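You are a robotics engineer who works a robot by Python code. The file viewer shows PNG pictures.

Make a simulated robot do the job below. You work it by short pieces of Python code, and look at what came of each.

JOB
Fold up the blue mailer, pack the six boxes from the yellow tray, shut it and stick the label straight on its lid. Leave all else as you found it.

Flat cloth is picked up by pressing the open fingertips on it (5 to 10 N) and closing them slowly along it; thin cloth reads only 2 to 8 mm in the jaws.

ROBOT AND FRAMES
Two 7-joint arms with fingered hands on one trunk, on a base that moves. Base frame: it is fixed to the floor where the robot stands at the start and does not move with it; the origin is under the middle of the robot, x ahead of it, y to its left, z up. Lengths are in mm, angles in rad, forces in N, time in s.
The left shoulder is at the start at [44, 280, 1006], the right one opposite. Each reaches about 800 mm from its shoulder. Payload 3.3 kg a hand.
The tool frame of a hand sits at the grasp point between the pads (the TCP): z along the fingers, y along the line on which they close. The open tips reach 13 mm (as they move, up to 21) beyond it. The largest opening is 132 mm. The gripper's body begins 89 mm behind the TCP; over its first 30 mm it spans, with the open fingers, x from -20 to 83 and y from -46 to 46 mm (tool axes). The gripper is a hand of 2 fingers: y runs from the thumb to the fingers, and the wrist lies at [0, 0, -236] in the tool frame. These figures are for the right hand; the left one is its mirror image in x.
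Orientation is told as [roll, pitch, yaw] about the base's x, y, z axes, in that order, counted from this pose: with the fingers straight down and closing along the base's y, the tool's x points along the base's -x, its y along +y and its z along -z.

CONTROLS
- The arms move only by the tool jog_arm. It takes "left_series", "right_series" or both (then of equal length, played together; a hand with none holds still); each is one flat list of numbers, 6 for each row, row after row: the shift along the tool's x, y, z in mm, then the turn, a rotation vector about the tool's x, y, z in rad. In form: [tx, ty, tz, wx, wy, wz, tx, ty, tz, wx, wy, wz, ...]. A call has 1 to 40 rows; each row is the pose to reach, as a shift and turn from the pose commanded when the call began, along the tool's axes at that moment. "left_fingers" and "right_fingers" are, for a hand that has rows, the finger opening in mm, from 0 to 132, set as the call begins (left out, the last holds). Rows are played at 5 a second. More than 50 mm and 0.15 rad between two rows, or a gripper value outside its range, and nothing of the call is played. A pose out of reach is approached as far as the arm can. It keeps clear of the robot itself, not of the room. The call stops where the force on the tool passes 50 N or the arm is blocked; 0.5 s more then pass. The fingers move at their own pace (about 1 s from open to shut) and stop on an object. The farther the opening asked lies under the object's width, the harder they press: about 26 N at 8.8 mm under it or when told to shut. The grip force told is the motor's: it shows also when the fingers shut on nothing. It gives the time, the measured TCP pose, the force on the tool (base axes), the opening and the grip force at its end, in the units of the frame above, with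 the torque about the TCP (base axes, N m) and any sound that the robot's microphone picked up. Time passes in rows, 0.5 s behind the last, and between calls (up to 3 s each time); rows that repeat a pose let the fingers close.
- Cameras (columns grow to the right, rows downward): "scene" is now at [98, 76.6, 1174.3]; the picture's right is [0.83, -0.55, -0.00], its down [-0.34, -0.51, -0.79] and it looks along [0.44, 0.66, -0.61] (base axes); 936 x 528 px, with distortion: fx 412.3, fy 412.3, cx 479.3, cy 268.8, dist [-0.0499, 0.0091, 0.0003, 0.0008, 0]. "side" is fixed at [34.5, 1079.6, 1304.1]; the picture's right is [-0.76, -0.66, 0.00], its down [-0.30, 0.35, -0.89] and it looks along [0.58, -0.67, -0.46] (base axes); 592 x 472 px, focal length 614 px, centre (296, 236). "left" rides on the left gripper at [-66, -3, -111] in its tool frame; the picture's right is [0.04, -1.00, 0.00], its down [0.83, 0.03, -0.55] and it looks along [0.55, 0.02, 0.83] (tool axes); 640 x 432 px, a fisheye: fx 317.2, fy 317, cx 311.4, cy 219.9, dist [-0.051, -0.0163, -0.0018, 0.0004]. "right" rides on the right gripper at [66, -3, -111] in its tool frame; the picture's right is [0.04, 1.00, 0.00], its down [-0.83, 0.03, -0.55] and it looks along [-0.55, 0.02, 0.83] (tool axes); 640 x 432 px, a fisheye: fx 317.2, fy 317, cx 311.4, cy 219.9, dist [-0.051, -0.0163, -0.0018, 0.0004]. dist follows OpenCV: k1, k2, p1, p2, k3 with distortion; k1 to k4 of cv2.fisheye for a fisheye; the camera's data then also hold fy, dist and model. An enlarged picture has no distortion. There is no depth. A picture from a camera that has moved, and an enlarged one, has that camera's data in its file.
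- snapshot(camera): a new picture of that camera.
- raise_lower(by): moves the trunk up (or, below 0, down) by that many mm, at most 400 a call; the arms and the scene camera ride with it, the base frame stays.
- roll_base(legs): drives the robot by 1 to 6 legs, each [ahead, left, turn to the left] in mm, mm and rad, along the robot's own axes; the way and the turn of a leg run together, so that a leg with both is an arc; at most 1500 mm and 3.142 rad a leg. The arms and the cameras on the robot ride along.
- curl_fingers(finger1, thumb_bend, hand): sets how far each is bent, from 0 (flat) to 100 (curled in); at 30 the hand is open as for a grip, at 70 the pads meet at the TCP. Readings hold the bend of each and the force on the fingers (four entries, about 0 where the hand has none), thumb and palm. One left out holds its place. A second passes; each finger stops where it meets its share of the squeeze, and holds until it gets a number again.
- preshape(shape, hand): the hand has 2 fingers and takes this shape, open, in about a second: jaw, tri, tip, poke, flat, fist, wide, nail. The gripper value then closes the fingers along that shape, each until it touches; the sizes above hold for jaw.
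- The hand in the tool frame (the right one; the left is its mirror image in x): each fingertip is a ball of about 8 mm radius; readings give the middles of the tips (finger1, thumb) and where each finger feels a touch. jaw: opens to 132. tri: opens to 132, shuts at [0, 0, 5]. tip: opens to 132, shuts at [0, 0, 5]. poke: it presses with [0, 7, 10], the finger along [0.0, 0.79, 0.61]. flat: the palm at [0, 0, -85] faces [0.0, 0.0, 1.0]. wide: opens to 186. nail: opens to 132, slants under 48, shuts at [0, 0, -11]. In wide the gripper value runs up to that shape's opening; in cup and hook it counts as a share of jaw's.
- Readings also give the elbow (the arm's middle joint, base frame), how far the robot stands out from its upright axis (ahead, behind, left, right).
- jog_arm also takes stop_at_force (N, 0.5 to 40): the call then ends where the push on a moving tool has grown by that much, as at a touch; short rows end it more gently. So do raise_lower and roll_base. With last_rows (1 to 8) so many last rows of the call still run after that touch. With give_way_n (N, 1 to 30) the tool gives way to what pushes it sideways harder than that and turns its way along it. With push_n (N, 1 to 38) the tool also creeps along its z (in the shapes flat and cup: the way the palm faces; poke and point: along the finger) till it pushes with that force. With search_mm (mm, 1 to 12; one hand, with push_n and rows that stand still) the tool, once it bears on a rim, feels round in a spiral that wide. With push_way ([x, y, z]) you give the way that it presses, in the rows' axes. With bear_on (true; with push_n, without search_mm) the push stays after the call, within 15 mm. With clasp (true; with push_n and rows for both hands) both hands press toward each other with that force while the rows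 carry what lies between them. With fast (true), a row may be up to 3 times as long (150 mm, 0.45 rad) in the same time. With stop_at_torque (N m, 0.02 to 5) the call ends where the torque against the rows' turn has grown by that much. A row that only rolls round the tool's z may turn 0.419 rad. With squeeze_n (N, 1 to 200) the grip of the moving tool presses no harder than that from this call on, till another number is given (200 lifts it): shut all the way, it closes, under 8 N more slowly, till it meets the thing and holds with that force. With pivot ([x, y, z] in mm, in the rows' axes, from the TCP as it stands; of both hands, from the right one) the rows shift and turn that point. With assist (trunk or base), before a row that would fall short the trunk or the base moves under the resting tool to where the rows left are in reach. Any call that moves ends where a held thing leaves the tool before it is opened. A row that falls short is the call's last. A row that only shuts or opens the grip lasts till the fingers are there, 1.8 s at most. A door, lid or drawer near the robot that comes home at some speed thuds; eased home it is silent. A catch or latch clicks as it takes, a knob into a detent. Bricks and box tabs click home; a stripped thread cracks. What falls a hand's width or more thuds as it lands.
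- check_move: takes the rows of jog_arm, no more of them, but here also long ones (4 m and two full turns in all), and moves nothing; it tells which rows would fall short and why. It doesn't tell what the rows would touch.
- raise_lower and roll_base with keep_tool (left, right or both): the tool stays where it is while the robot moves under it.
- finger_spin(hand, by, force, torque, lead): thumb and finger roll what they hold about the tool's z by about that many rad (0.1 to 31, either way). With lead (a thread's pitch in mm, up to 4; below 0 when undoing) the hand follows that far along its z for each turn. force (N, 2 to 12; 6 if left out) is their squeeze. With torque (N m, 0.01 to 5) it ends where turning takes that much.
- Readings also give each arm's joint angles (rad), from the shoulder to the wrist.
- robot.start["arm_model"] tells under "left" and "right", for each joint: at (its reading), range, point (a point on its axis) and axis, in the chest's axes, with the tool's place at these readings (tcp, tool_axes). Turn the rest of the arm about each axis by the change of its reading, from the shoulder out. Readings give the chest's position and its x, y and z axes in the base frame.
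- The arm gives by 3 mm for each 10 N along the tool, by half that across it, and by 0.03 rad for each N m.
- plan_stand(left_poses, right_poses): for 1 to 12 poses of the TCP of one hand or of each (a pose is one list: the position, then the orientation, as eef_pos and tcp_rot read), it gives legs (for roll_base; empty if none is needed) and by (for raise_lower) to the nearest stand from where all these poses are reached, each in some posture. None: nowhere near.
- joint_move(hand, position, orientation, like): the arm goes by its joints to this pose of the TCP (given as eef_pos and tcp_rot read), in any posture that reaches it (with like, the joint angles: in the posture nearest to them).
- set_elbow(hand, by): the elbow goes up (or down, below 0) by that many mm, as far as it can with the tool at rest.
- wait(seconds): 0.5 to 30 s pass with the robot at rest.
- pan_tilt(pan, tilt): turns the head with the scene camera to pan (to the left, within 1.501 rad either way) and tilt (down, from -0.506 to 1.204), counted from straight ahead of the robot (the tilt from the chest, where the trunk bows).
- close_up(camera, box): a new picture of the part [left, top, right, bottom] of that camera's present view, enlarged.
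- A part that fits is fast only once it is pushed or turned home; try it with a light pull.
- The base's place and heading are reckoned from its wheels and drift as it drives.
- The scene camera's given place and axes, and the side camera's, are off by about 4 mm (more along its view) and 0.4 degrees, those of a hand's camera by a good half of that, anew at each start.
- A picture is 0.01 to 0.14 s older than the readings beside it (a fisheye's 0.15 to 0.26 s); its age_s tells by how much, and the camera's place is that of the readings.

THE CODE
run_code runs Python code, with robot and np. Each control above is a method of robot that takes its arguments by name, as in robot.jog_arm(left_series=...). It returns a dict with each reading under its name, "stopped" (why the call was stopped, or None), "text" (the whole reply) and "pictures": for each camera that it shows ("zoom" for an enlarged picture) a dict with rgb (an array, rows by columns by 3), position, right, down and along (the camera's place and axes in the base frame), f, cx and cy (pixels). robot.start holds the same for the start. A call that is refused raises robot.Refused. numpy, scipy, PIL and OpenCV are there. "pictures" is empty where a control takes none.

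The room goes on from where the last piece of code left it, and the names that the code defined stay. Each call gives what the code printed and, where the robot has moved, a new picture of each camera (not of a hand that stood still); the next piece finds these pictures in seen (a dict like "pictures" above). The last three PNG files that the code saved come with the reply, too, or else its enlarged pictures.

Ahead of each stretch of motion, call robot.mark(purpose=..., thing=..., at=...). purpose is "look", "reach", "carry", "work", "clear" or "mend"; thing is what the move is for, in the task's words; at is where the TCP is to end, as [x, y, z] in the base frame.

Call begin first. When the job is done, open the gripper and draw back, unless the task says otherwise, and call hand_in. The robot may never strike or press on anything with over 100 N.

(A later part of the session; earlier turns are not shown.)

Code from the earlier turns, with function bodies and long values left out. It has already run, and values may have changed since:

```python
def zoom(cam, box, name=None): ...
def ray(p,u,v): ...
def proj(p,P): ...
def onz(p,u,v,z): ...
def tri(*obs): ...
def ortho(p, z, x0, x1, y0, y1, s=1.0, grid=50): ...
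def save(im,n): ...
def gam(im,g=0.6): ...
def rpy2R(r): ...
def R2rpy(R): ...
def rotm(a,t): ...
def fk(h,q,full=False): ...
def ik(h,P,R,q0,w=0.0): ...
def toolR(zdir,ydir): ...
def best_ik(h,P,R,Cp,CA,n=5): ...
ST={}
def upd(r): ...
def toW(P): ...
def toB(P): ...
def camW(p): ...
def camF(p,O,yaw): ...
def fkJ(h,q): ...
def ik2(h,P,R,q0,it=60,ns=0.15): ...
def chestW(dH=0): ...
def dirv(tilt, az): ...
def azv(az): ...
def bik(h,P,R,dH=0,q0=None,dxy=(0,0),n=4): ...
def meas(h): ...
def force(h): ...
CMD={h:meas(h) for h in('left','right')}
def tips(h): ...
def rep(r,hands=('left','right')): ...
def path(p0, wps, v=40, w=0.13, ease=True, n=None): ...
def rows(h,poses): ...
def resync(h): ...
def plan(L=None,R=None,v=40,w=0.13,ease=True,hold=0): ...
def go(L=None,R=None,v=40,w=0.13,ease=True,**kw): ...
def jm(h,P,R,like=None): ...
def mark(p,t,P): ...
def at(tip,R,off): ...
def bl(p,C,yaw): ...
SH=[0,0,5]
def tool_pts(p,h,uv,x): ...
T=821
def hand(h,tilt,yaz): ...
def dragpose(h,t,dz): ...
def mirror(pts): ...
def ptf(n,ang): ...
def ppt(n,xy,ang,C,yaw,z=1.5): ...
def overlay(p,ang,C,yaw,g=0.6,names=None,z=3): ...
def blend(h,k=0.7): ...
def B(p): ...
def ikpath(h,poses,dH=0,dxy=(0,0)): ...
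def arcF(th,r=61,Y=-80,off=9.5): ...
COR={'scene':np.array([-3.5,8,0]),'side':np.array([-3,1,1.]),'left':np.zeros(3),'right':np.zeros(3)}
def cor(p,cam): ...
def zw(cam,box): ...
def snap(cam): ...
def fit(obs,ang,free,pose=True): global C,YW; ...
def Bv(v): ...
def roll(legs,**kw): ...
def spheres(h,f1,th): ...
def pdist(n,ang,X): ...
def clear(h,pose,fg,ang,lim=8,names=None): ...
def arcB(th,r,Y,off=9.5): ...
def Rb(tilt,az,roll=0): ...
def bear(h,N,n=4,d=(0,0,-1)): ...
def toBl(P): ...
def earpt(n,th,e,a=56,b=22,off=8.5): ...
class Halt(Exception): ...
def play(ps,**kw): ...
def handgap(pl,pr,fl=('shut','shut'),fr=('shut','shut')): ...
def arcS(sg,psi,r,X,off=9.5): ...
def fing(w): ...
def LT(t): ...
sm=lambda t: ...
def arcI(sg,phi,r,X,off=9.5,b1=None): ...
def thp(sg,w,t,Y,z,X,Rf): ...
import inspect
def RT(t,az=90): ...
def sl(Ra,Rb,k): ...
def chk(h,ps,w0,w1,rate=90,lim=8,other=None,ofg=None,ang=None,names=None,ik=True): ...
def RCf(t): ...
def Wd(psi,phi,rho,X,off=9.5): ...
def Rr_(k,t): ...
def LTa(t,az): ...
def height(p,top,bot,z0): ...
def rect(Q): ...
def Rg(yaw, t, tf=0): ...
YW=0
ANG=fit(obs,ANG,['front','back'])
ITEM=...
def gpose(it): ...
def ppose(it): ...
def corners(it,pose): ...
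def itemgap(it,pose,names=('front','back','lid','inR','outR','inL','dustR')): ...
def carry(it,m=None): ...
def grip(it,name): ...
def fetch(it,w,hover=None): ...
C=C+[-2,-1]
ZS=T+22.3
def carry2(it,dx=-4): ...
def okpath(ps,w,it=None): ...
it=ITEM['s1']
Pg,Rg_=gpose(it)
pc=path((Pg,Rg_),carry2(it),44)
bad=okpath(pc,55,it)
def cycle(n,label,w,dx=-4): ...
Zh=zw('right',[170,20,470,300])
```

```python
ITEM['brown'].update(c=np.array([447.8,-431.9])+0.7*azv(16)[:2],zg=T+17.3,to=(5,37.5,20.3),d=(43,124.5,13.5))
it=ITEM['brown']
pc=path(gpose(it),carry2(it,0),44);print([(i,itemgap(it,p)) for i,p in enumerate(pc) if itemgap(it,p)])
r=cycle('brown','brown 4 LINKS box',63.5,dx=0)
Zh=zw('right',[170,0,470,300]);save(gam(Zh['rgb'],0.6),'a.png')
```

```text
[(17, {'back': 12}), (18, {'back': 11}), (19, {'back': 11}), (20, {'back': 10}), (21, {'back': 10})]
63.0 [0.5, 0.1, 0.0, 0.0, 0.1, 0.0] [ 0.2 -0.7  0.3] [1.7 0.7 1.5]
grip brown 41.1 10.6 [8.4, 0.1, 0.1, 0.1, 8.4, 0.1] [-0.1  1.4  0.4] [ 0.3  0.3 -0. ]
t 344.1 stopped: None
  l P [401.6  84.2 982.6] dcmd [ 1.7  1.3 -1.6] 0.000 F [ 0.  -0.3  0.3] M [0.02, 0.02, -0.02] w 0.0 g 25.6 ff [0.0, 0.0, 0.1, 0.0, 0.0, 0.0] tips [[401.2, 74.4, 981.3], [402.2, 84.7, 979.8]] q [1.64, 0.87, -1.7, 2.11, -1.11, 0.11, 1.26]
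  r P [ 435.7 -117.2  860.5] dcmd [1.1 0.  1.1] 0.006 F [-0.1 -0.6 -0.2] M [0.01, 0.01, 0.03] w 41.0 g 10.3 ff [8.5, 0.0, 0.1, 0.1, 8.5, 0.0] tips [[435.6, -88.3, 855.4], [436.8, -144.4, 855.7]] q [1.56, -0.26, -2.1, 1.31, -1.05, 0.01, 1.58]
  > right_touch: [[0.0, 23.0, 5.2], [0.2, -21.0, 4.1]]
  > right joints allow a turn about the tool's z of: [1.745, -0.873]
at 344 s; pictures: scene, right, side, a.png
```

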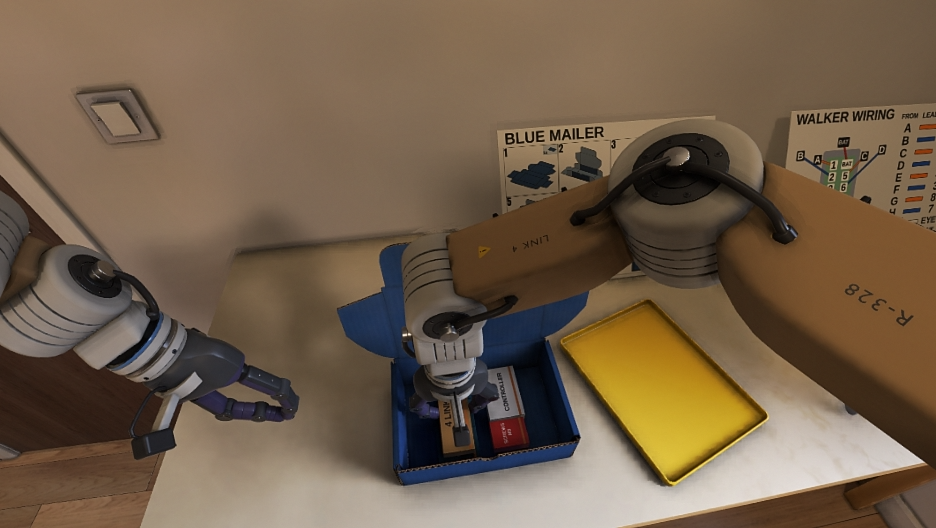

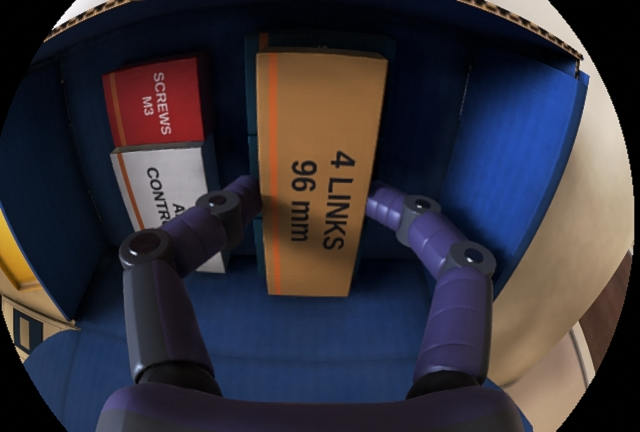

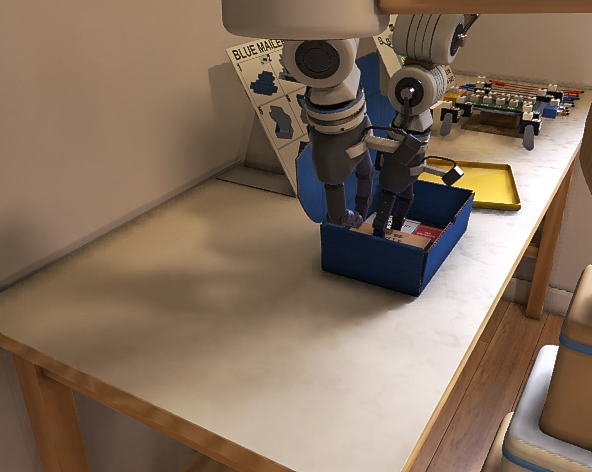

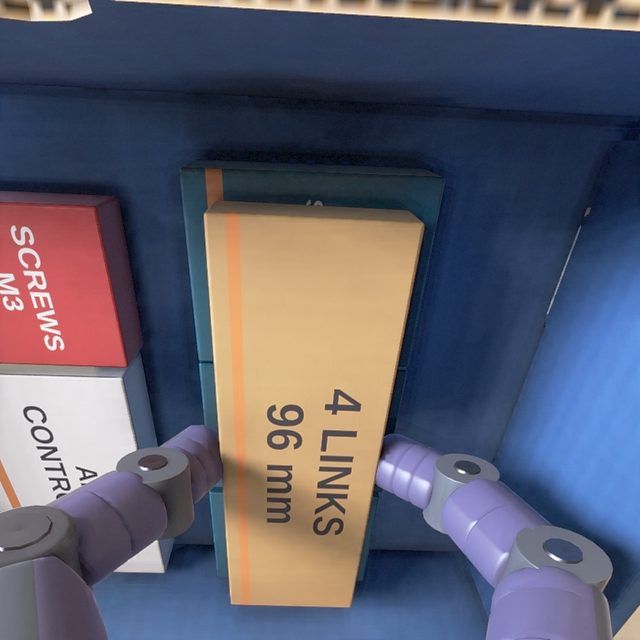

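```python
Zl=zw('left',[10,130,290,420]);save(overlay(Zl,ANG,C,YW,names=['back','lid','tuck','dustL','outL'],z=2.8),'a.png')
Zm=zw('scene',[320,205,620,495]);save(overlay(Zm,ANG,C,YW,names=['front','back','lid','tuck','dustL','dustR'],z=2.8),'b.png')
P,R=meas('right');pv=P+R@SH
for t in (-18,-24,-30):
    p=at(pv-[0,0,2],Rg(90+YW,t),SH);b=bik('right',*p,q0=ST['right_joint angles'])
    print(t,b[1].round(2),'e%.0f m%.2f'%(b[2],b[3]),b[4][5].round(),clear('right',p,(fing(41),fing(41)),{**ANG,'tuck':100,'dustL':130},30,['front','tuck','dustL','lid']))
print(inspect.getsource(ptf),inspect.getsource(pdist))
```

```text
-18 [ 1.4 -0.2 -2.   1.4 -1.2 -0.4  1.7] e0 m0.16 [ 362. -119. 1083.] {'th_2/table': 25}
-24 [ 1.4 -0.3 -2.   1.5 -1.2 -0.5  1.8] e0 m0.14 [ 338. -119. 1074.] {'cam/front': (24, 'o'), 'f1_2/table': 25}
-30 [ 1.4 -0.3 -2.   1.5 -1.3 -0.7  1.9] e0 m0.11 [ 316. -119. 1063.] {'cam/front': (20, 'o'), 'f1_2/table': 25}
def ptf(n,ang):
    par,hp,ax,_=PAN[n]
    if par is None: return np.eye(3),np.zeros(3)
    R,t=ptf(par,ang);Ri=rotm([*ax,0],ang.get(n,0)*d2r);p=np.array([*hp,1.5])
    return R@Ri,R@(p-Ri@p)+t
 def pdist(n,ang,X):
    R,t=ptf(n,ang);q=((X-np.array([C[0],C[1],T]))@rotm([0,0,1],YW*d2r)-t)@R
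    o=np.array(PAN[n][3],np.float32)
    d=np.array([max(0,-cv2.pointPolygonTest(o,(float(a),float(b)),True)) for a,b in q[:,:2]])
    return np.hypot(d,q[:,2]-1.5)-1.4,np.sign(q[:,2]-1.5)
at 344 s; pictures: a.png, b.png
```

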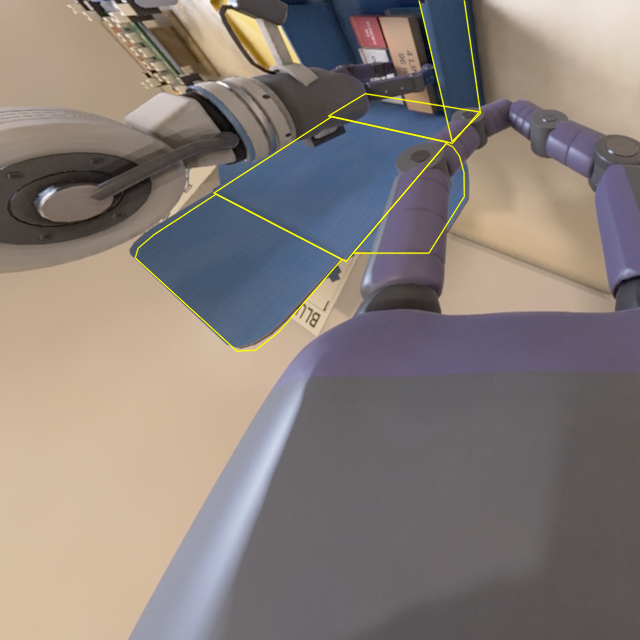

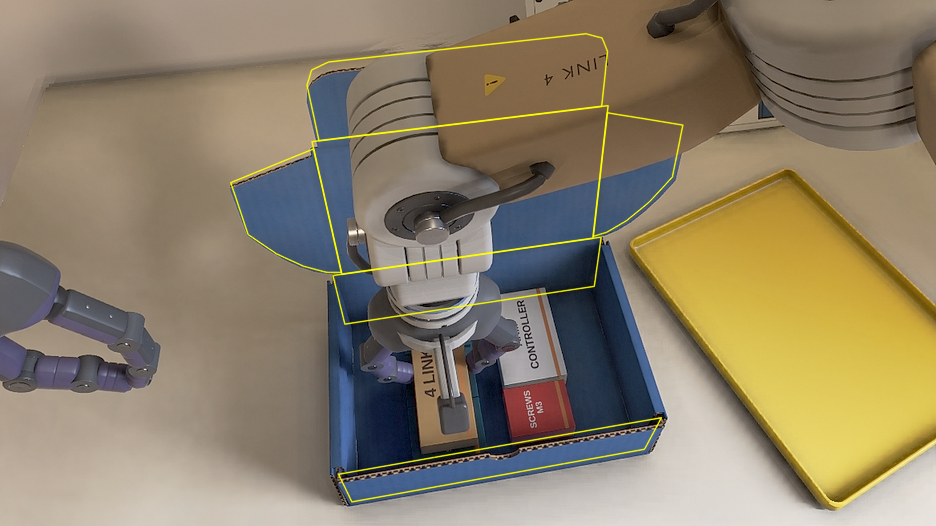

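```python
WF=36.;DF=WF/2+8.2
def two(Pth,Pf,zpref):
    y=Pf-Pth;y/=np.linalg.norm(y);z=np.array(zpref,float);z-=y*(y@z);z/=np.linalg.norm(z)
    R=np.stack([np.cross(y,z),y,z],1);return ((Pth+Pf)/2-R@SH,R)
def fork(tau,u,yt,yf,az,tilt=90,off=9.4):
    A={**ANG,'tuck':tau};Pth=ppt('lid',(300-u,yt),A,C,YW,z=1.5+off)
    aa=np.linspace(5,66,245);Q=np.array([ppt('tuck',(300+a,yf),A,C,YW,z=1.5-off) for a in aa])
    i=np.abs(np.linalg.norm(Q-Pth,axis=1)-2*DF).argmin()
    return two(Pth,Q[i],dirv(tilt,az+YW)),aa[i]
FK=[(0,12,86,86,-90,88),(15,12,86,85,-84,88),(30,12,87,83,-77,88),(45,12,88,81,-71,88),(60,14,89,79,-66,88),(75,18,90,77,-62,88),(92,26,91,75,-58,88)]
q=ST['left_joint angles'];PRh=at(pv-[0,0,2],Rg(90+YW,-22),SH)
for tau,u,yt,yf,az,tl in FK:
    p,a=fork(tau,u,yt,yf,az,tl);b=bik('left',*p,q0=q);q=b[1]
    print(tau,'a',round(a),toBl(p[0]).round(),p[1][:,2].round(2),clear('left',p,(fing(WF),fing(WF)),{**ANG,'tuck':tau},7),handgap(p,PRh,(fing(WF),fing(WF)),(fing(41),fing(41))),q.round(1),'m%.2f'%b[3])
```

```text
0 a 37 [102.  91. 236.] [ 0. -1. -0.] {'th_1/lid': (2, 'i'), 'th_2/lid': (0, 'i'), 'f1_1/tuck': (2, 'o'), 'f1_2/tuck': (0, 'o'), 'th_2/tuck': (5, 'i'), 'th_0/dustL': (3, 'i'), 'th_1/dustL': (2, 'i'), 'th_2/dustL': (4, 'i')} (100, 'th_2', 'pcb') [ 1.   0.6 -1.3  1.2 -0.3  0.9  1.4] m1.00
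15 a 38 [ 97.  90. 238.] [ 0.1 -1.  -0.1] {'th_1/lid': (2, 'i'), 'th_2/lid': (0, 'i'), 'f1_1/tuck': (0, 'o'), 'f1_2/tuck': (-1, 'o'), 'th_2/tuck': (5, 'i'), 'th_0/dustL': (6, 'i'), 'th_1/dustL': (2, 'i'), 'th_2/dustL': (4, 'i')} (100, 'th_2', 'pcb') [ 1.   0.7 -1.3  1.4 -0.2  0.7  1.2] m1.07
30 a 41 [ 91.  90. 239.] [ 0.2 -1.  -0.1] {'th_1/lid': (3, 'i'), 'th_2/lid': (0, 'i'), 'f1_1/tuck': (-1, 'o'), 'f1_2/tuck': (-1, 'o'), 'th_2/tuck': (5, 'i'), 'th_1/dustL': (3, 'i'), 'th_2/dustL': (5, 'i')} (94, 'cam', 'wrist') [ 0.9  0.8 -1.3  1.6 -0.1  0.4  1.1] m0.86
45 a 44 [ 84.  89. 238.] [ 0.3 -0.9 -0.1] {'th_1/lid': (3, 'i'), 'th_2/lid': (0, 'i'), 'f1_1/tuck': (-2, 'o'), 'f1_2/tuck': (-1, 'o'), 'th_2/tuck': (5, 'i'), 'th_1/dustL': (3, 'i'), 'th_2/dustL': (5, 'i')} (78, 'cam', 'wrist') [ 0.9  0.8 -1.3  1.8 -0.   0.3  0.8] m0.73
60 a 46 [ 78.  89. 234.] [ 0.4 -0.9 -0. ] {'th_1/lid': (3, 'i'), 'th_2/lid': (1, 'i'), 'f1_1/tuck': (-2, 'o'), 'f1_2/tuck': (-1, 'o'), 'th_2/tuck': (7, 'i'), 'th_0/dustL': (6, 'i'), 'th_1/dustL': (3, 'i'), 'th_2/dustL': (4, 'i')} (73, 'cam', 'wrist') [ 0.8  0.8 -1.3  1.8  0.1  0.2  0.5] m0.68
75 a 46 [ 73.  88. 228.] [ 0.5 -0.9  0. ] {'th_1/lid': (2, 'i'), 'th_2/lid': (1, 'i'), 'f1_1/tuck': (0, 'o'), 'f1_2/tuck': (-1, 'o'), 'th_0/dustL': (4, 'i'), 'th_1/dustL': (2, 'i'), 'th_2/dustL': (4, 'i')} (66, 'cam', 'body') [ 0.7  0.8 -1.3  1.8  0.2  0.2  0.3] m0.67
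92 a 46 [ 70.  87. 217.] [ 0.5 -0.9  0. ] {'th_1/lid': (2, 'i'), 'th_2/lid': (1, 'i'), 'f1_1/tuck': (3, 'o'), 'f1_2/tuck': (-1, 'o'), 'th_0/dustL': (4, 'i'), 'th_1/dustL': (2, 'i'), 'th_2/dustL': (3, 'i')} (58, 'f1_0', 'wrist') [ 0.6  0.8 -1.3  1.8  0.2  0.2  0.1] m0.68
at 344 s; pictures: none, as the robot has not moved
```

```python
def fork0(y,off=17.5):
    dz=np.sqrt((2*DF)**2-(2*off)**2);m=12.5
    return two(ppt('lid',(300+m-dz/2,y),ANG,C,YW,z=1.5+off),ppt('lid',(300+m+dz/2,y),ANG,C,YW,z=1.5-off),dirv(88,-90+YW))
p0=fork0(86);p1=fork0(135)
wL=[(B([35,235,215]),sl(CMD['left'][1],p1[1],0.55)),(p1[0]+Bv([-12,50,8]),p1[1]),(p1[0],p1[1],25),(p0[0],p0[1],16)]
wR=[(pv-[0,0,2.2]-CMD['right'][1]@SH,CMD['right'][1],1.2),at(pv-[0,0,2.8],Rg(90+YW,-22),SH)]
psn=plan(L=wL,R=wR,v=36)
chk('left',psn['left'],0,34,other=psn['right'],ofg=(fing(41),fing(41)),lim=10)
```

```text
0 [-21. 239. 165.] w27 {}  e0 m0.44
1 [-14. 239. 173.] w34 {}  e0 m0.50
2 [ -6. 239. 182.] w34 {}  e0 m0.56
3 [  3. 238. 190.] w34 {}  e0 m0.60
4 [ 13. 237. 198.] w34 {}  e0 m0.63
5 [ 22. 236. 206.] w34 {}  e0 m0.68
6 [ 32. 235. 213.] w34 {}  e0 m0.73
7 [ 42. 233. 220.] w34 {}  e0 m0.79
8 [ 53. 228. 227.] w34 {}  e0 m0.86
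9 [ 65. 220. 234.] w34 {}  e0 m0.94
10 [ 76. 210. 240.] w34 {}  e0 m0.95
11 [ 86. 198. 243.] w34 {}  e0 m0.94
12 [ 93. 184. 243.] w34 {}  e0 m0.95
13 [100. 160. 238.] w34 {}  e0 m0.99
14 [102. 137. 236.] w34 {'th_2/dustL': (9, 'i')}  e0 m1.04
15 [102. 120. 236.] w34 {'th_2/lid': (7, 'i'), 'f1_2/tuck': (10, 'o'), 'th_2/dustL': (7, 'i')}  e0 m1.07
16 [102. 105. 236.] w34 {'th_2/lid': (6, 'i'), 'f1_2/tuck': (7, 'o'), 'th_2/tuck': (7, 'i'), 'th_2/dustL': (9, 'i')}  e0 m1.04
17 [102.  95. 236.] w34 {'th_2/lid': (6, 'i'), 'f1_2/tuck': (7, 'o'), 'th_2/tuck': (7, 'i')}  e0 m1.02
18 [102.  91. 236.] w34 {'th_2/lid': (7, 'i'), 'f1_2/tuck': (7, 'o'), 'th_2/tuck': (7, 'i')}  e0 m1.01
[ 1.   0.6 -1.3  1.3 -0.3  0.9  1.8]
at 344 s; pictures: none, as the robot has not moved
```

```python
wL=[(B([35,235,215]),sl(CMD['left'][1],p1[1],0.55)),(p1[0]+Bv([-12,50,8]),p1[1]),(p1[0]+Bv([-2,0,0]),p1[1],25)]
psn=plan(L=wL,R=wR,v=36)
mark('reach','tuck flap of the mailer lid',p0[0])
r=play(psn,lf=34,quiet=True)
print(force('right'),[toBl(t).round(1) for t in tips('right')])
mark('work','mailer: hold it down',CMD['right'][0])
r=bear('right',20,n=3)
Zl=zw('left',[170,100,470,400]);save(overlay(Zl,ANG,C,YW,names=['back','lid','tuck','dustL'],z=2.8),'a.png')
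Zm=zw('scene',[320,205,620,495]);save(overlay(Zm,ANG,C,YW,names=['front','back','lid','tuck','dustL','dustR'],z=2.8),'b.png')
```

```text
[-0.9  1.5  7.2] [array([ 7.4, 62.8, 33.5]), array([ 7.4,  8.2, 33.8])]
t 348.5 stopped: None
  l P [ 526.8  -12.2 1058.2] dcmd [-0.5  0.5  0.4] 0.001 F [-0.7  0.9  0.2] M [-0.02, 0.01, -0.01] w 34.2 g 0.1 ff [0.1, 0.0, 0.1, 0.0, 0.0, 0.0] tips [[545.6, -16.9, 1074.6], [508.1, -17.1, 1042.4]] q [0.96, 0.68, -1.16, 1.25, -0.56, 0.93, 1.59]
  r P [ 434.9 -117.8  857.5] dcmd [-1.1 -0.1  4.8] 0.000 F [-1.  -0.1 17.2] M [0.26, 0.05, 0.0] w 42.3 g 9.4 ff [23.8, 0.1, 0.1, 0.1, 11.0, 0.0] tips [[435.7, -90.4, 853.6], [437.7, -145.1, 854.4]] q [1.48, -0.26, -2.07, 1.52, -1.17, -0.46, 1.79]
  > right_touch: [[3.0, 23.8, 9.2], [-0.2, -21.6, 3.5]]
  > right joints allow a turn about the tool's z of: [1.396, -0.698]
at 349 s; pictures: scene, right, left, side, a.png, b.png
```

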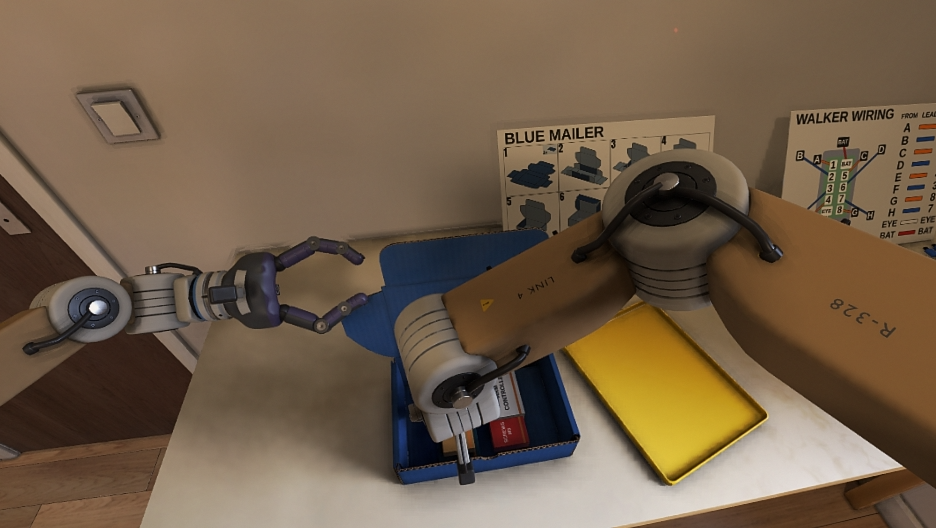

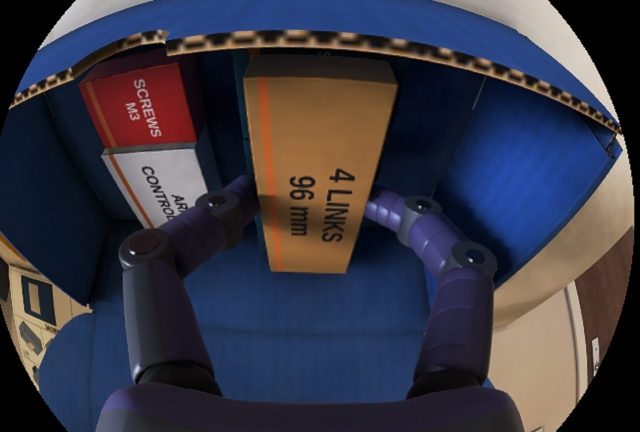

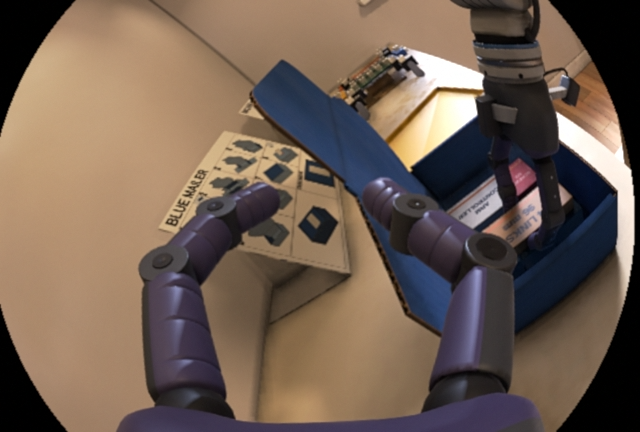

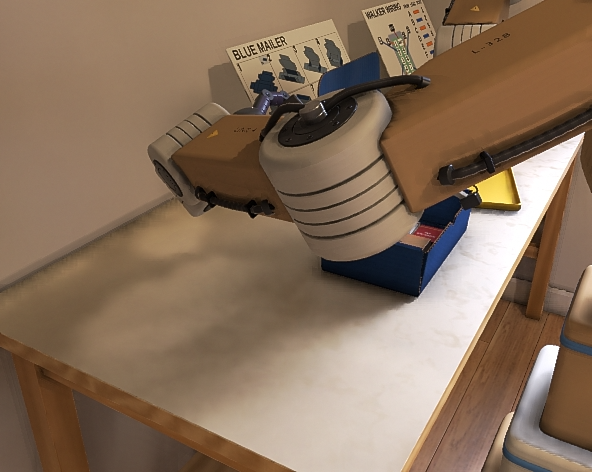

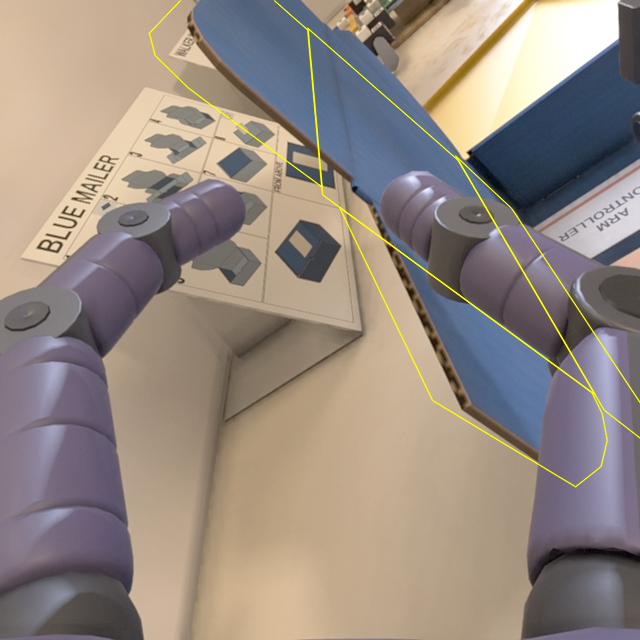

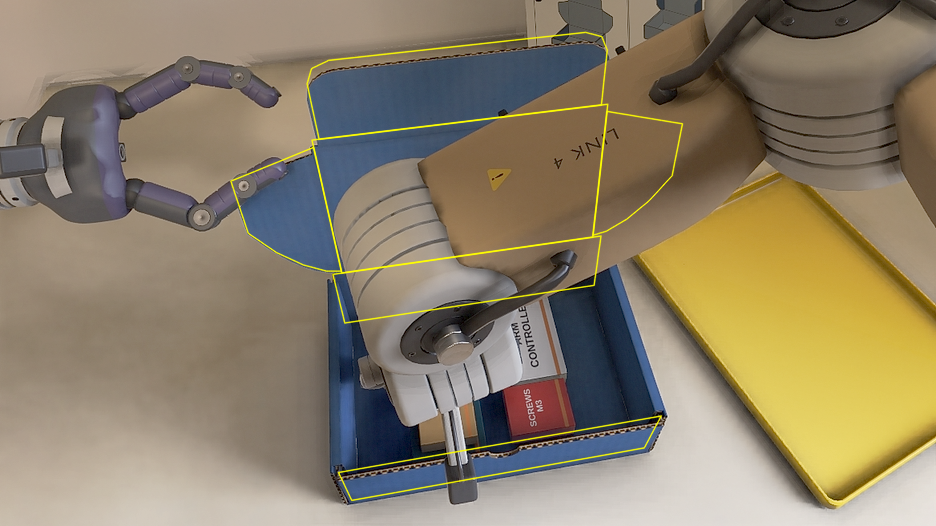

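```python
obs=[(Zl,'lid',(300,110,1.5),(355,188)),(Zl,'dustL',(271,173.5,1.5),(468,406)),(Zl,'dustL',(293,110,1.5),(376,208)),(Zl,'lid',(300,-110,1.5),(329,28)),(Zm,'dustL',(271,173.5,1.5),(234,184)),(Zm,'tuck',(367,88,1.5),(331,66))]
for fr in (['back'],['back','lid']):
    A2=fit(obs,ANG,fr,pose=False)
print(tri((Zl,468,406),(Zm,234,184))[0],ppt('dustL',(271,173.5),A2,C,YW))
print([pdist(n,A2,np.array(tips('left')))[0].round(1) for n in('lid','tuck','dustL')])
save(overlay(Zl,A2,C,YW,names=['back','lid','tuck','dustL'],z=1.5),'a.png')
```

```text
C [ 430.3 -154.8] yaw 1.1 {'back': np.float64(87.2)} res [ 5.6  4.9  8.1 10.7  3.9  3. ]
C [ 430.3 -154.8] yaw 1.1 {'back': np.float64(104.9), 'lid': np.float64(-28.5)} res [2.7 4.1 3.2 6.2 8.  0.9]
[ 519.9   19.7 1010.1] [ 513.1   20.3 1010.9]
[array([48.8, 28.2]), array([32.8, 32.7]), array([53.9, 19.2])]
at 349 s; pictures: a.png
```

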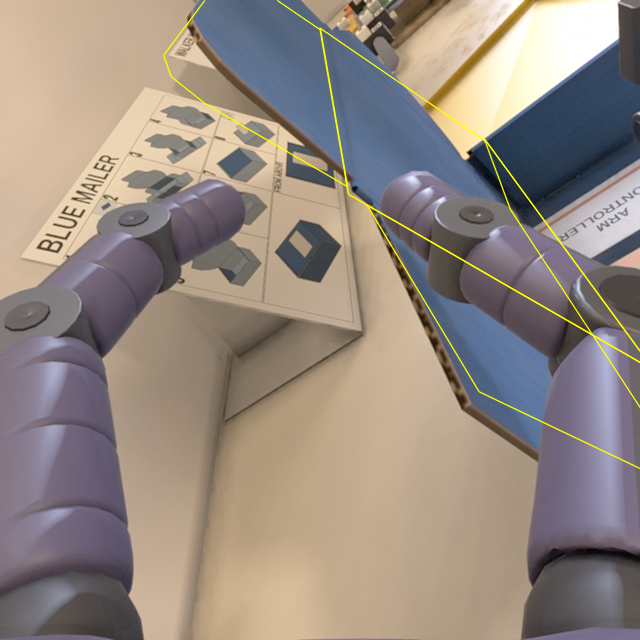

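```python
A1={**ANG,'back':87}
Zl2=zw('left',[235,45,435,245]);save(overlay(Zl2,A1,C,YW,names=['back','lid','tuck','dustL','dustR'],z=1.5),'a.png')
Zl3=zw('left',[400,100,630,345]);save(overlay(Zl3,A1,C,YW,names=['back','front','outL','brR','dustL'],z=1.5),'b.png')
Zm2=zw('scene',[300,215,430,345]);save(overlay(Zm2,A1,C,YW,names=['lid','tuck','dustL'],z=1.5),'c.png')
print(proj(Zm2,tips('left')),proj(Zl,tips('left')))
```

```text
[[437.9 176.5]
 [453.9 334.1]] [[195.7 213.1]
 [387.6 204.6]]
at 349 s; pictures: a.png, b.png, c.png
```

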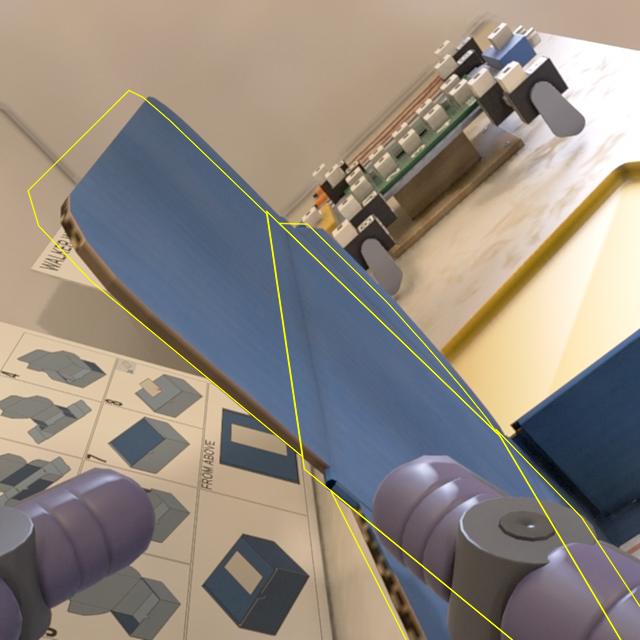

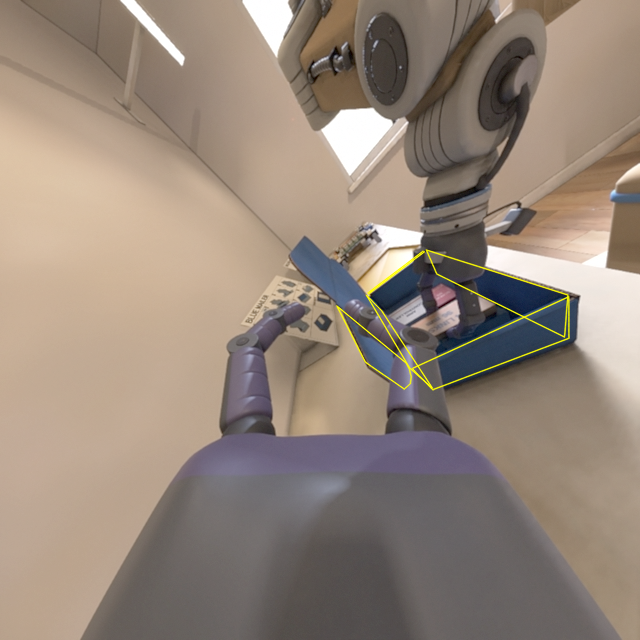

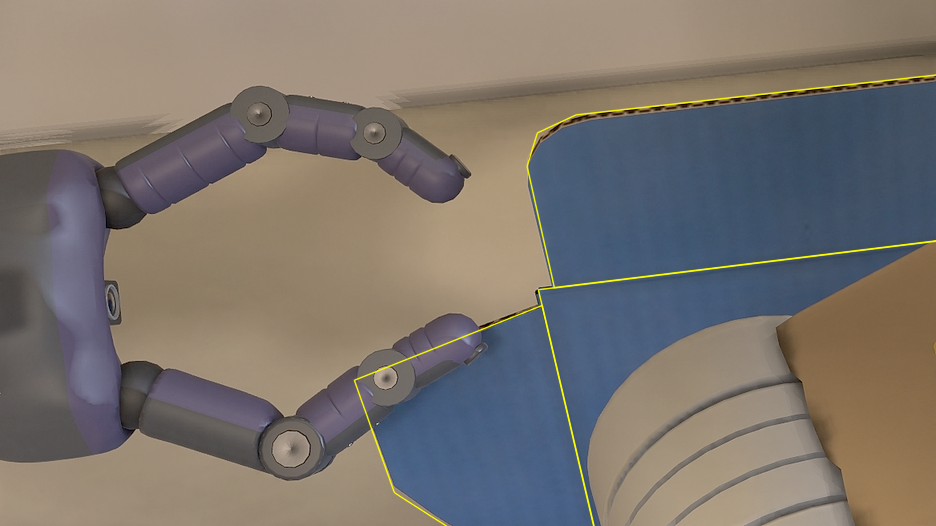

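```python
def cor(p,cam):
    p=dict(p);p['position']=p['position']+COR[cam]
    if cam=='left': p['position']=p['position']-4.0*np.array(snap_right())
    return p
def snap_right():
    R=meas('left')[1];return R@np.array([0.04,-1,0])
Zl=zw('left',[170,100,470,400]);Zl2=zw('left',[235,45,435,245])
obs=[(Zl,'lid',(300,110,1.5),(355,188)),(Zl,'dustL',(271,173.5,1.5),(468,406)),(Zl,'dustL',(293,110,1.5),(376,208)),(Zl2,'lid',(300,-110,1.5),(284,222)),(Zl2,'tuck',(367,-88,1.5),(140,103)),(Zm2,'lid',(300,110,1.5),(537,291)),(Zm2,'tuck',(367,88,1.5),(578,120)),(Zm2,'dustL',(271,173.5,1.5),(357,381))]
A2=fit(obs,{**ANG,'lid':-1},['back'],pose=False);ANG=A2
print([pdist(n,A2,np.array(tips('left')))[0].round(1) for n in('lid','tuck','dustL')])
save(overlay(Zl,A2,C,YW,names=['back','lid','tuck','dustL'],z=1.5),'a.png')
print(toBl(ppt('lid',(300,0),ANG,C,YW)))
```

```text
C [ 430.3 -154.8] yaw 1.1 {'back': np.float64(86.4)} res [2.8 3.5 5.4 5.3 3.2 1.4 2.5 1.5]
[array([44.7, 27.9]), array([36.2, 32.6]), array([48.5, 16.1])]
[ 93.8   0.  223.9]
at 349 s; pictures: a.png
```

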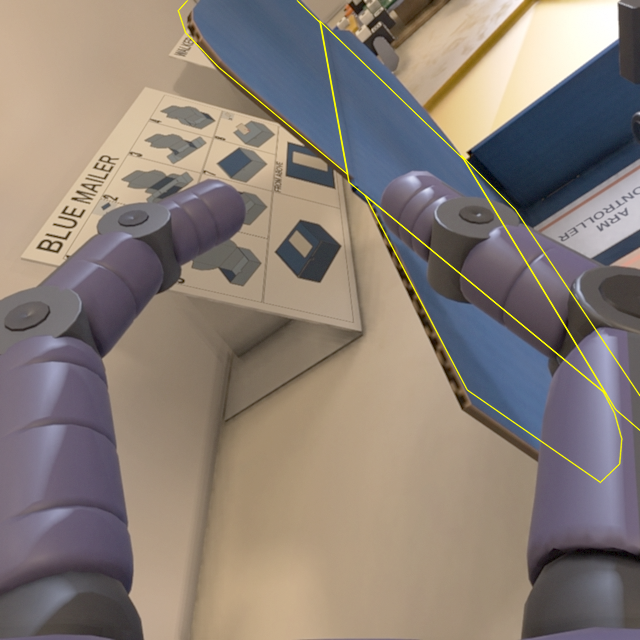

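```python
dn=np.array([0,0,-2.])
fk=[fork(*x)[0] for x in FK];fk=[(p[0]+dn,p[1]) for p in fk]
p0=fork0(86);p1=fork0(120)
wp=[(p1[0]+dn,p1[1],16),(p0[0]+dn,p0[1],16)]+[p+(7,) for p in fk]
ps=plan(L=wp,v=16,w=0.1);print(len(ps['left']))
mark('work','tuck flap of the mailer lid',fk[-1][0])
r=play(ps,hold=2)
A3={**ANG,'tuck':92}
Zm2=zw('scene',[300,215,470,385]);save(overlay(Zm2,A3,C,YW,names=['lid','tuck','dustL'],z=1.5),'a.png')
Zl=zw('left',[170,60,470,360]);save(overlay(Zl,A3,C,YW,names=['back','lid','tuck','dustL'],z=1.5),'b.png')
```

```text
23
t 354.0 stopped: None
  l P [ 489.3  -66.6 1039.8] dcmd [-2.4 -0.4  4. ] 0.012 F [-1.9  2.7  6.2] M [-0.04, 0.13, 0.07] w 32.8 g 0.1 ff [4.5, 0.0, 0.1, 0.0, 5.3, 0.1] tips [[476.2, -79.9, 1057.8], [508.6, -63.3, 1021.4]] q [0.67, 0.78, -1.38, 1.86, 0.26, 0.17, 0.05]
  r P [ 435.9 -116.   858.2] dcmd [-0.1  1.7  5.5] 0.004 F [-0.2 -0.3 19.5] M [0.29, 0.04, -0.05] w 42.5 g 9.8 ff [25.3, 0.0, 0.0, 0.0, 11.2, 0.0] tips [[436.9, -89.3, 855.1], [438.7, -143.3, 855.0]] q [1.48, -0.26, -2.06, 1.52, -1.17, -0.46, 1.78]
  > left_touch: [[-4.9, 21.7, 5.4], [4.8, -32.7, 7.9]]
  > right_touch: [[2.9, 24.4, 8.3], [-0.4, -22.0, 3.7]]
  > left joints allow a turn about the tool's z of: [3.316, -3.142]
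at 354 s; pictures: scene, left, side, a.png, b.png
```

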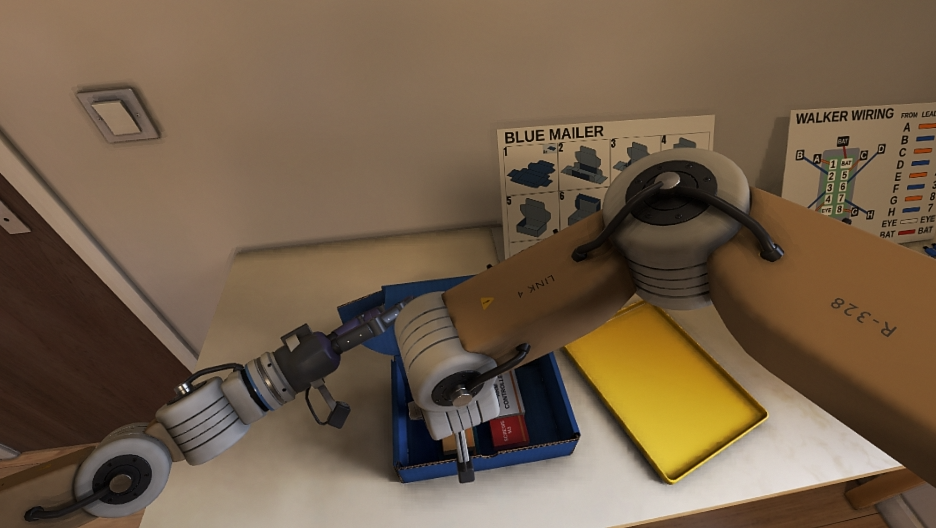

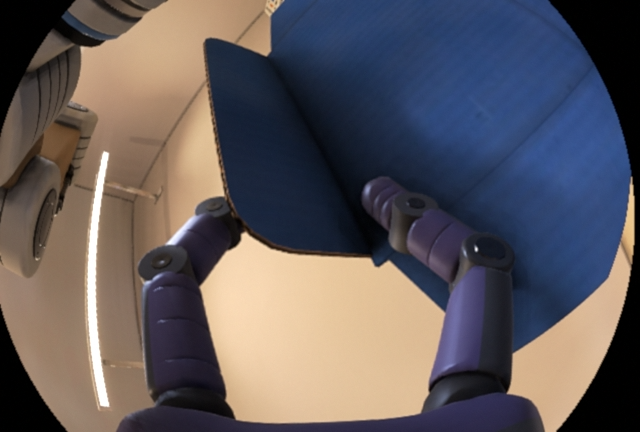

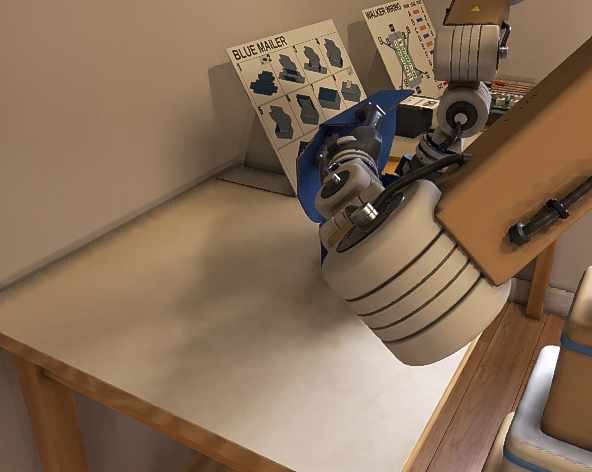

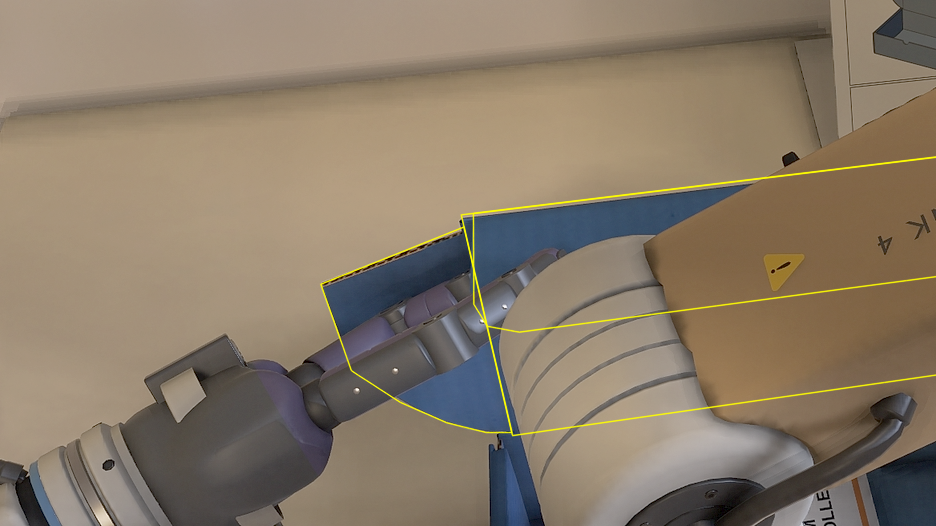

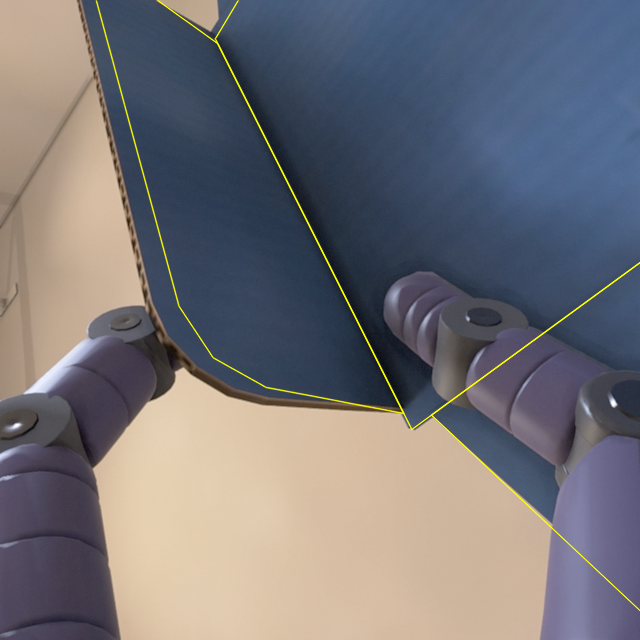

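```python
def LH(t,az): return toolR(dirv(t,az+YW),[0,0,1.])
def RH(t,az): return toolR(dirv(t,az+YW),[0,0,1.])
def dustp(sg,e,v,u=62,off=9.8,fw=0):
    n='dustL' if sg>0 else 'dustR'
    return ppt(n,(149.5+u,sg*(110+v)),{**ANG,n:e},C,YW,z=1.5-off)+Bv([-fw,0,0])
DS=[(0,52,0,-96),(14,52,8,-94),(32,52,8,-92),(55,51,5,-88),(85,50,2,-82),(115,49,0,-76),(145,48,-2,-70),(170,48,-5,-66),(178,48,-8,-65)]
sw=[at(dustp(1,e,v,fw=fw),LH(80,az),SH) for e,v,fw,az in DS]
pA=fork(97,30,91,74,-57,88)[0];pB=fork(58,14,89,79,-68,88)[0]
w1=[(pA[0]+dn*2,pA[1],5),(pB[0]+Bv([0,12,0]),pB[1],12),(pB[0]+Bv([0,50,0]),pB[1],22)]
w2=[at(B([92,196,215]),sl(pB[1],sw[0][1],0.5),SH),at(B([116,192,160]),sw[0][1],SH),(sw[0][0]+Bv([9,4,0]),sw[0][1],18)]
A4={**ANG,'tuck':44}
pw1=path(CMD['left'],w1,20);pw2=path(pw1[-1],w2,34)
chk('left',pw2,34,0,rate=30,lim=8,ang=A4)
q=ST['left_joint angles'];PRh=meas('right')
for (e,v,fw,az),p in zip(DS,sw):
    b=bik('left',*p,q0=q);q=b[1]
    print(e,toBl(p[0]+p[1]@SH).round(),clear('left',p,('shut','shut'),{**A4,'dustL':e},9),handgap(p,PRh,('shut','shut'),(fing(41),fing(41))),q.round(1),'m%.2f'%b[3])
```

```text
0 [ 74. 152. 234.] w28 {'th_1/dustL': (4, 'i'), 'th_2/dustL': (5, 'i')}  e0 m0.71
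1 [ 80. 178. 230.] w22 {}  e0 m0.83
2 [ 88. 199. 220.] w15 {}  e0 m1.00
3 [ 98. 201. 206.] w10 {}  e0 m1.07
4 [110. 199. 181.] w4 {}  e0 m0.83
5 [117. 197. 160.] w0 {}  e0 m0.57
6 [115. 188. 147.] w0 {}  e0 m0.52
7 [109. 177. 138.] w0 {}  e0 m0.56
8 [106. 171. 136.] w0 {}  e0 m0.60
[ 1.1  0.5 -1.8  0.6 -0.1  1.4  0.9]
0 [ 96. 162. 135.] {'f1_1/dustL': (0, 'o'), 'f1_2/dustL': (0, 'o'), 'th_2/dustL': (1, 'o')} (121, 'th_2', 'f1_0') [ 1.1  0.5 -1.7  0.7 -0.3  1.3  0.7] m0.69
14 [ 76. 163. 136.] {'f1_1/dustL': (-2, 'o'), 'f1_2/dustL': (-8, 'o'), 'th_2/dustL': (-7, 'o')} (107, 'th_2', 'f1_0') [ 1.1  0.6 -1.6  1.  -0.3  1.1  0.7] m0.87
32 [ 59. 159. 137.] {'f1_1/dustL': (2, 'o'), 'f1_2/dustL': (-7, 'o'), 'th_2/dustL': (-5, 'o')} (95, 'th_2', 'f1_0') [ 1.   0.7 -1.5  1.2 -0.3  1.   0.7] m1.00
55 [ 46. 147. 139.] {'f1_1/dustL': (8, 'o'), 'f1_2/dustL': (-3, 'o'), 'th_2/dustL': (-1, 'o')} (79, 'th_2', 'f1_0') [ 0.9  0.8 -1.4  1.4 -0.3  0.8  0.8] m1.12
85 [ 36. 124. 140.] {'f1_2/dustL': (0, 'o'), 'th_2/dustL': (2, 'o')} (60, 'th_2', 'f1_0') [ 0.8  0.8 -1.4  1.6 -0.2  0.6  0.8] m0.96
115 [ 38.  98. 140.] {'f1_2/dustL': (0, 'o'), 'th_2/dustL': (2, 'o')} (48, 'th_1', 'f1_0') [ 0.7  0.8 -1.3  1.7 -0.2  0.4  0.8] m0.86
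145 [ 53.  76. 139.] {'f1_2/dustL': (-1, 'o'), 'th_2/dustL': (0, 'o')} (44, 'th_0', 'f1_0') [ 0.7  0.7 -1.3  1.7 -0.1  0.2  0.8] m0.83
170 [ 74.  64. 137.] {'f1_2/lid': (4, 'i'), 'th_2/lid': (4, 'i'), 'f1_1/dustL': (5, 'o'), 'f1_2/dustL': (-4, 'o'), 'th_1/dustL': (6, 'o'), 'th_2/dustL': (-4, 'o')} (37, 'cam', 'body') [ 0.6  0.7 -1.3  1.6 -0.1  0.2  0.8] m0.87
178 [ 83.  62. 137.] {'f1_1/lid': (1, 'i'), 'f1_2/lid': (-6, 'i'), 'th_1/lid': (1, 'i'), 'th_2/lid': (-6, 'i'), 'f1_1/dustL': (0, 'o'), 'f1_2/dustL': (-7, 'o'), 'th_1/dustL': (0, 'o'), 'th_2/dustL': (-7, 'o')} (34, 'cam', 'body') [ 0.7  0.6 -1.2  1.6 -0.1  0.2  0.8] m0.89
at 354 s; pictures: none, as the robot has not moved
```

```python
mark('work','tuck flap of the mailer lid',w1[-1][0])
play({'left':pw1},quiet=True)
mark('reach','left dust flap of the mailer lid',sw[0][0])
play({'left':path(CMD['left'],w2,34)},lf=0,quiet=True)
print(ST['left_gripper_width'],force('left'))
assert np.linalg.norm(force('left'))<2.5
mark('work','left dust flap of the mailer lid',sw[3][0])
r=go(L=sw[:4],v=9)
A5={**ANG,'tuck':45,'dustL':60}
Zm2=zw('scene',[300,215,470,385]);save(overlay(Zm2,A5,C,YW,names=['lid','tuck','dustL'],z=1.5),'a.png')
Zl=zw('left',[170,40,470,340]);save(overlay(Zl,A5,C,YW,names=['back','lid','tuck','dustL'],z=1.5),'b.png')
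```

```text
0.1 [-0.3  0.4 -0.1]
t 361.3 stopped: None
  l P [471.7  -0.1 960.9] dcmd [-1.1  1.6  0.5] 0.003 F [ 1.3  3.3 -0.3] M [0.0, 0.01, -0.01] w 0.1 g 26.4 ff [0.0, 0.1, 0.0, 0.0, 0.0, 0.0] tips [[472.2, -6.0, 966.0], [472.3, -3.8, 957.2]] q [0.87, 0.79, -1.37, 1.39, -0.38, 0.8, 0.7]
  r P [ 436.  -115.9  858. ] dcmd [-1.1  0.   5.1] 0.000 F [-1.1  0.1 19. ] M [0.27, 0.01, -0.06] w 42.5 g 10.5 ff [26.0, 0.0, 0.1, 0.1, 11.5, 0.0] tips [[436.9, -89.2, 854.9], [438.7, -143.2, 854.9]] q [1.48, -0.26, -2.07, 1.52, -1.17, -0.46, 1.79]
  > right_touch: [[3.9, 24.6, 8.8], [0.0, -22.5, 4.0]]
  > left joints allow a turn about the tool's z of: [4.538, -2.967]
at 361 s; pictures: scene, left, side, a.png, b.png
```

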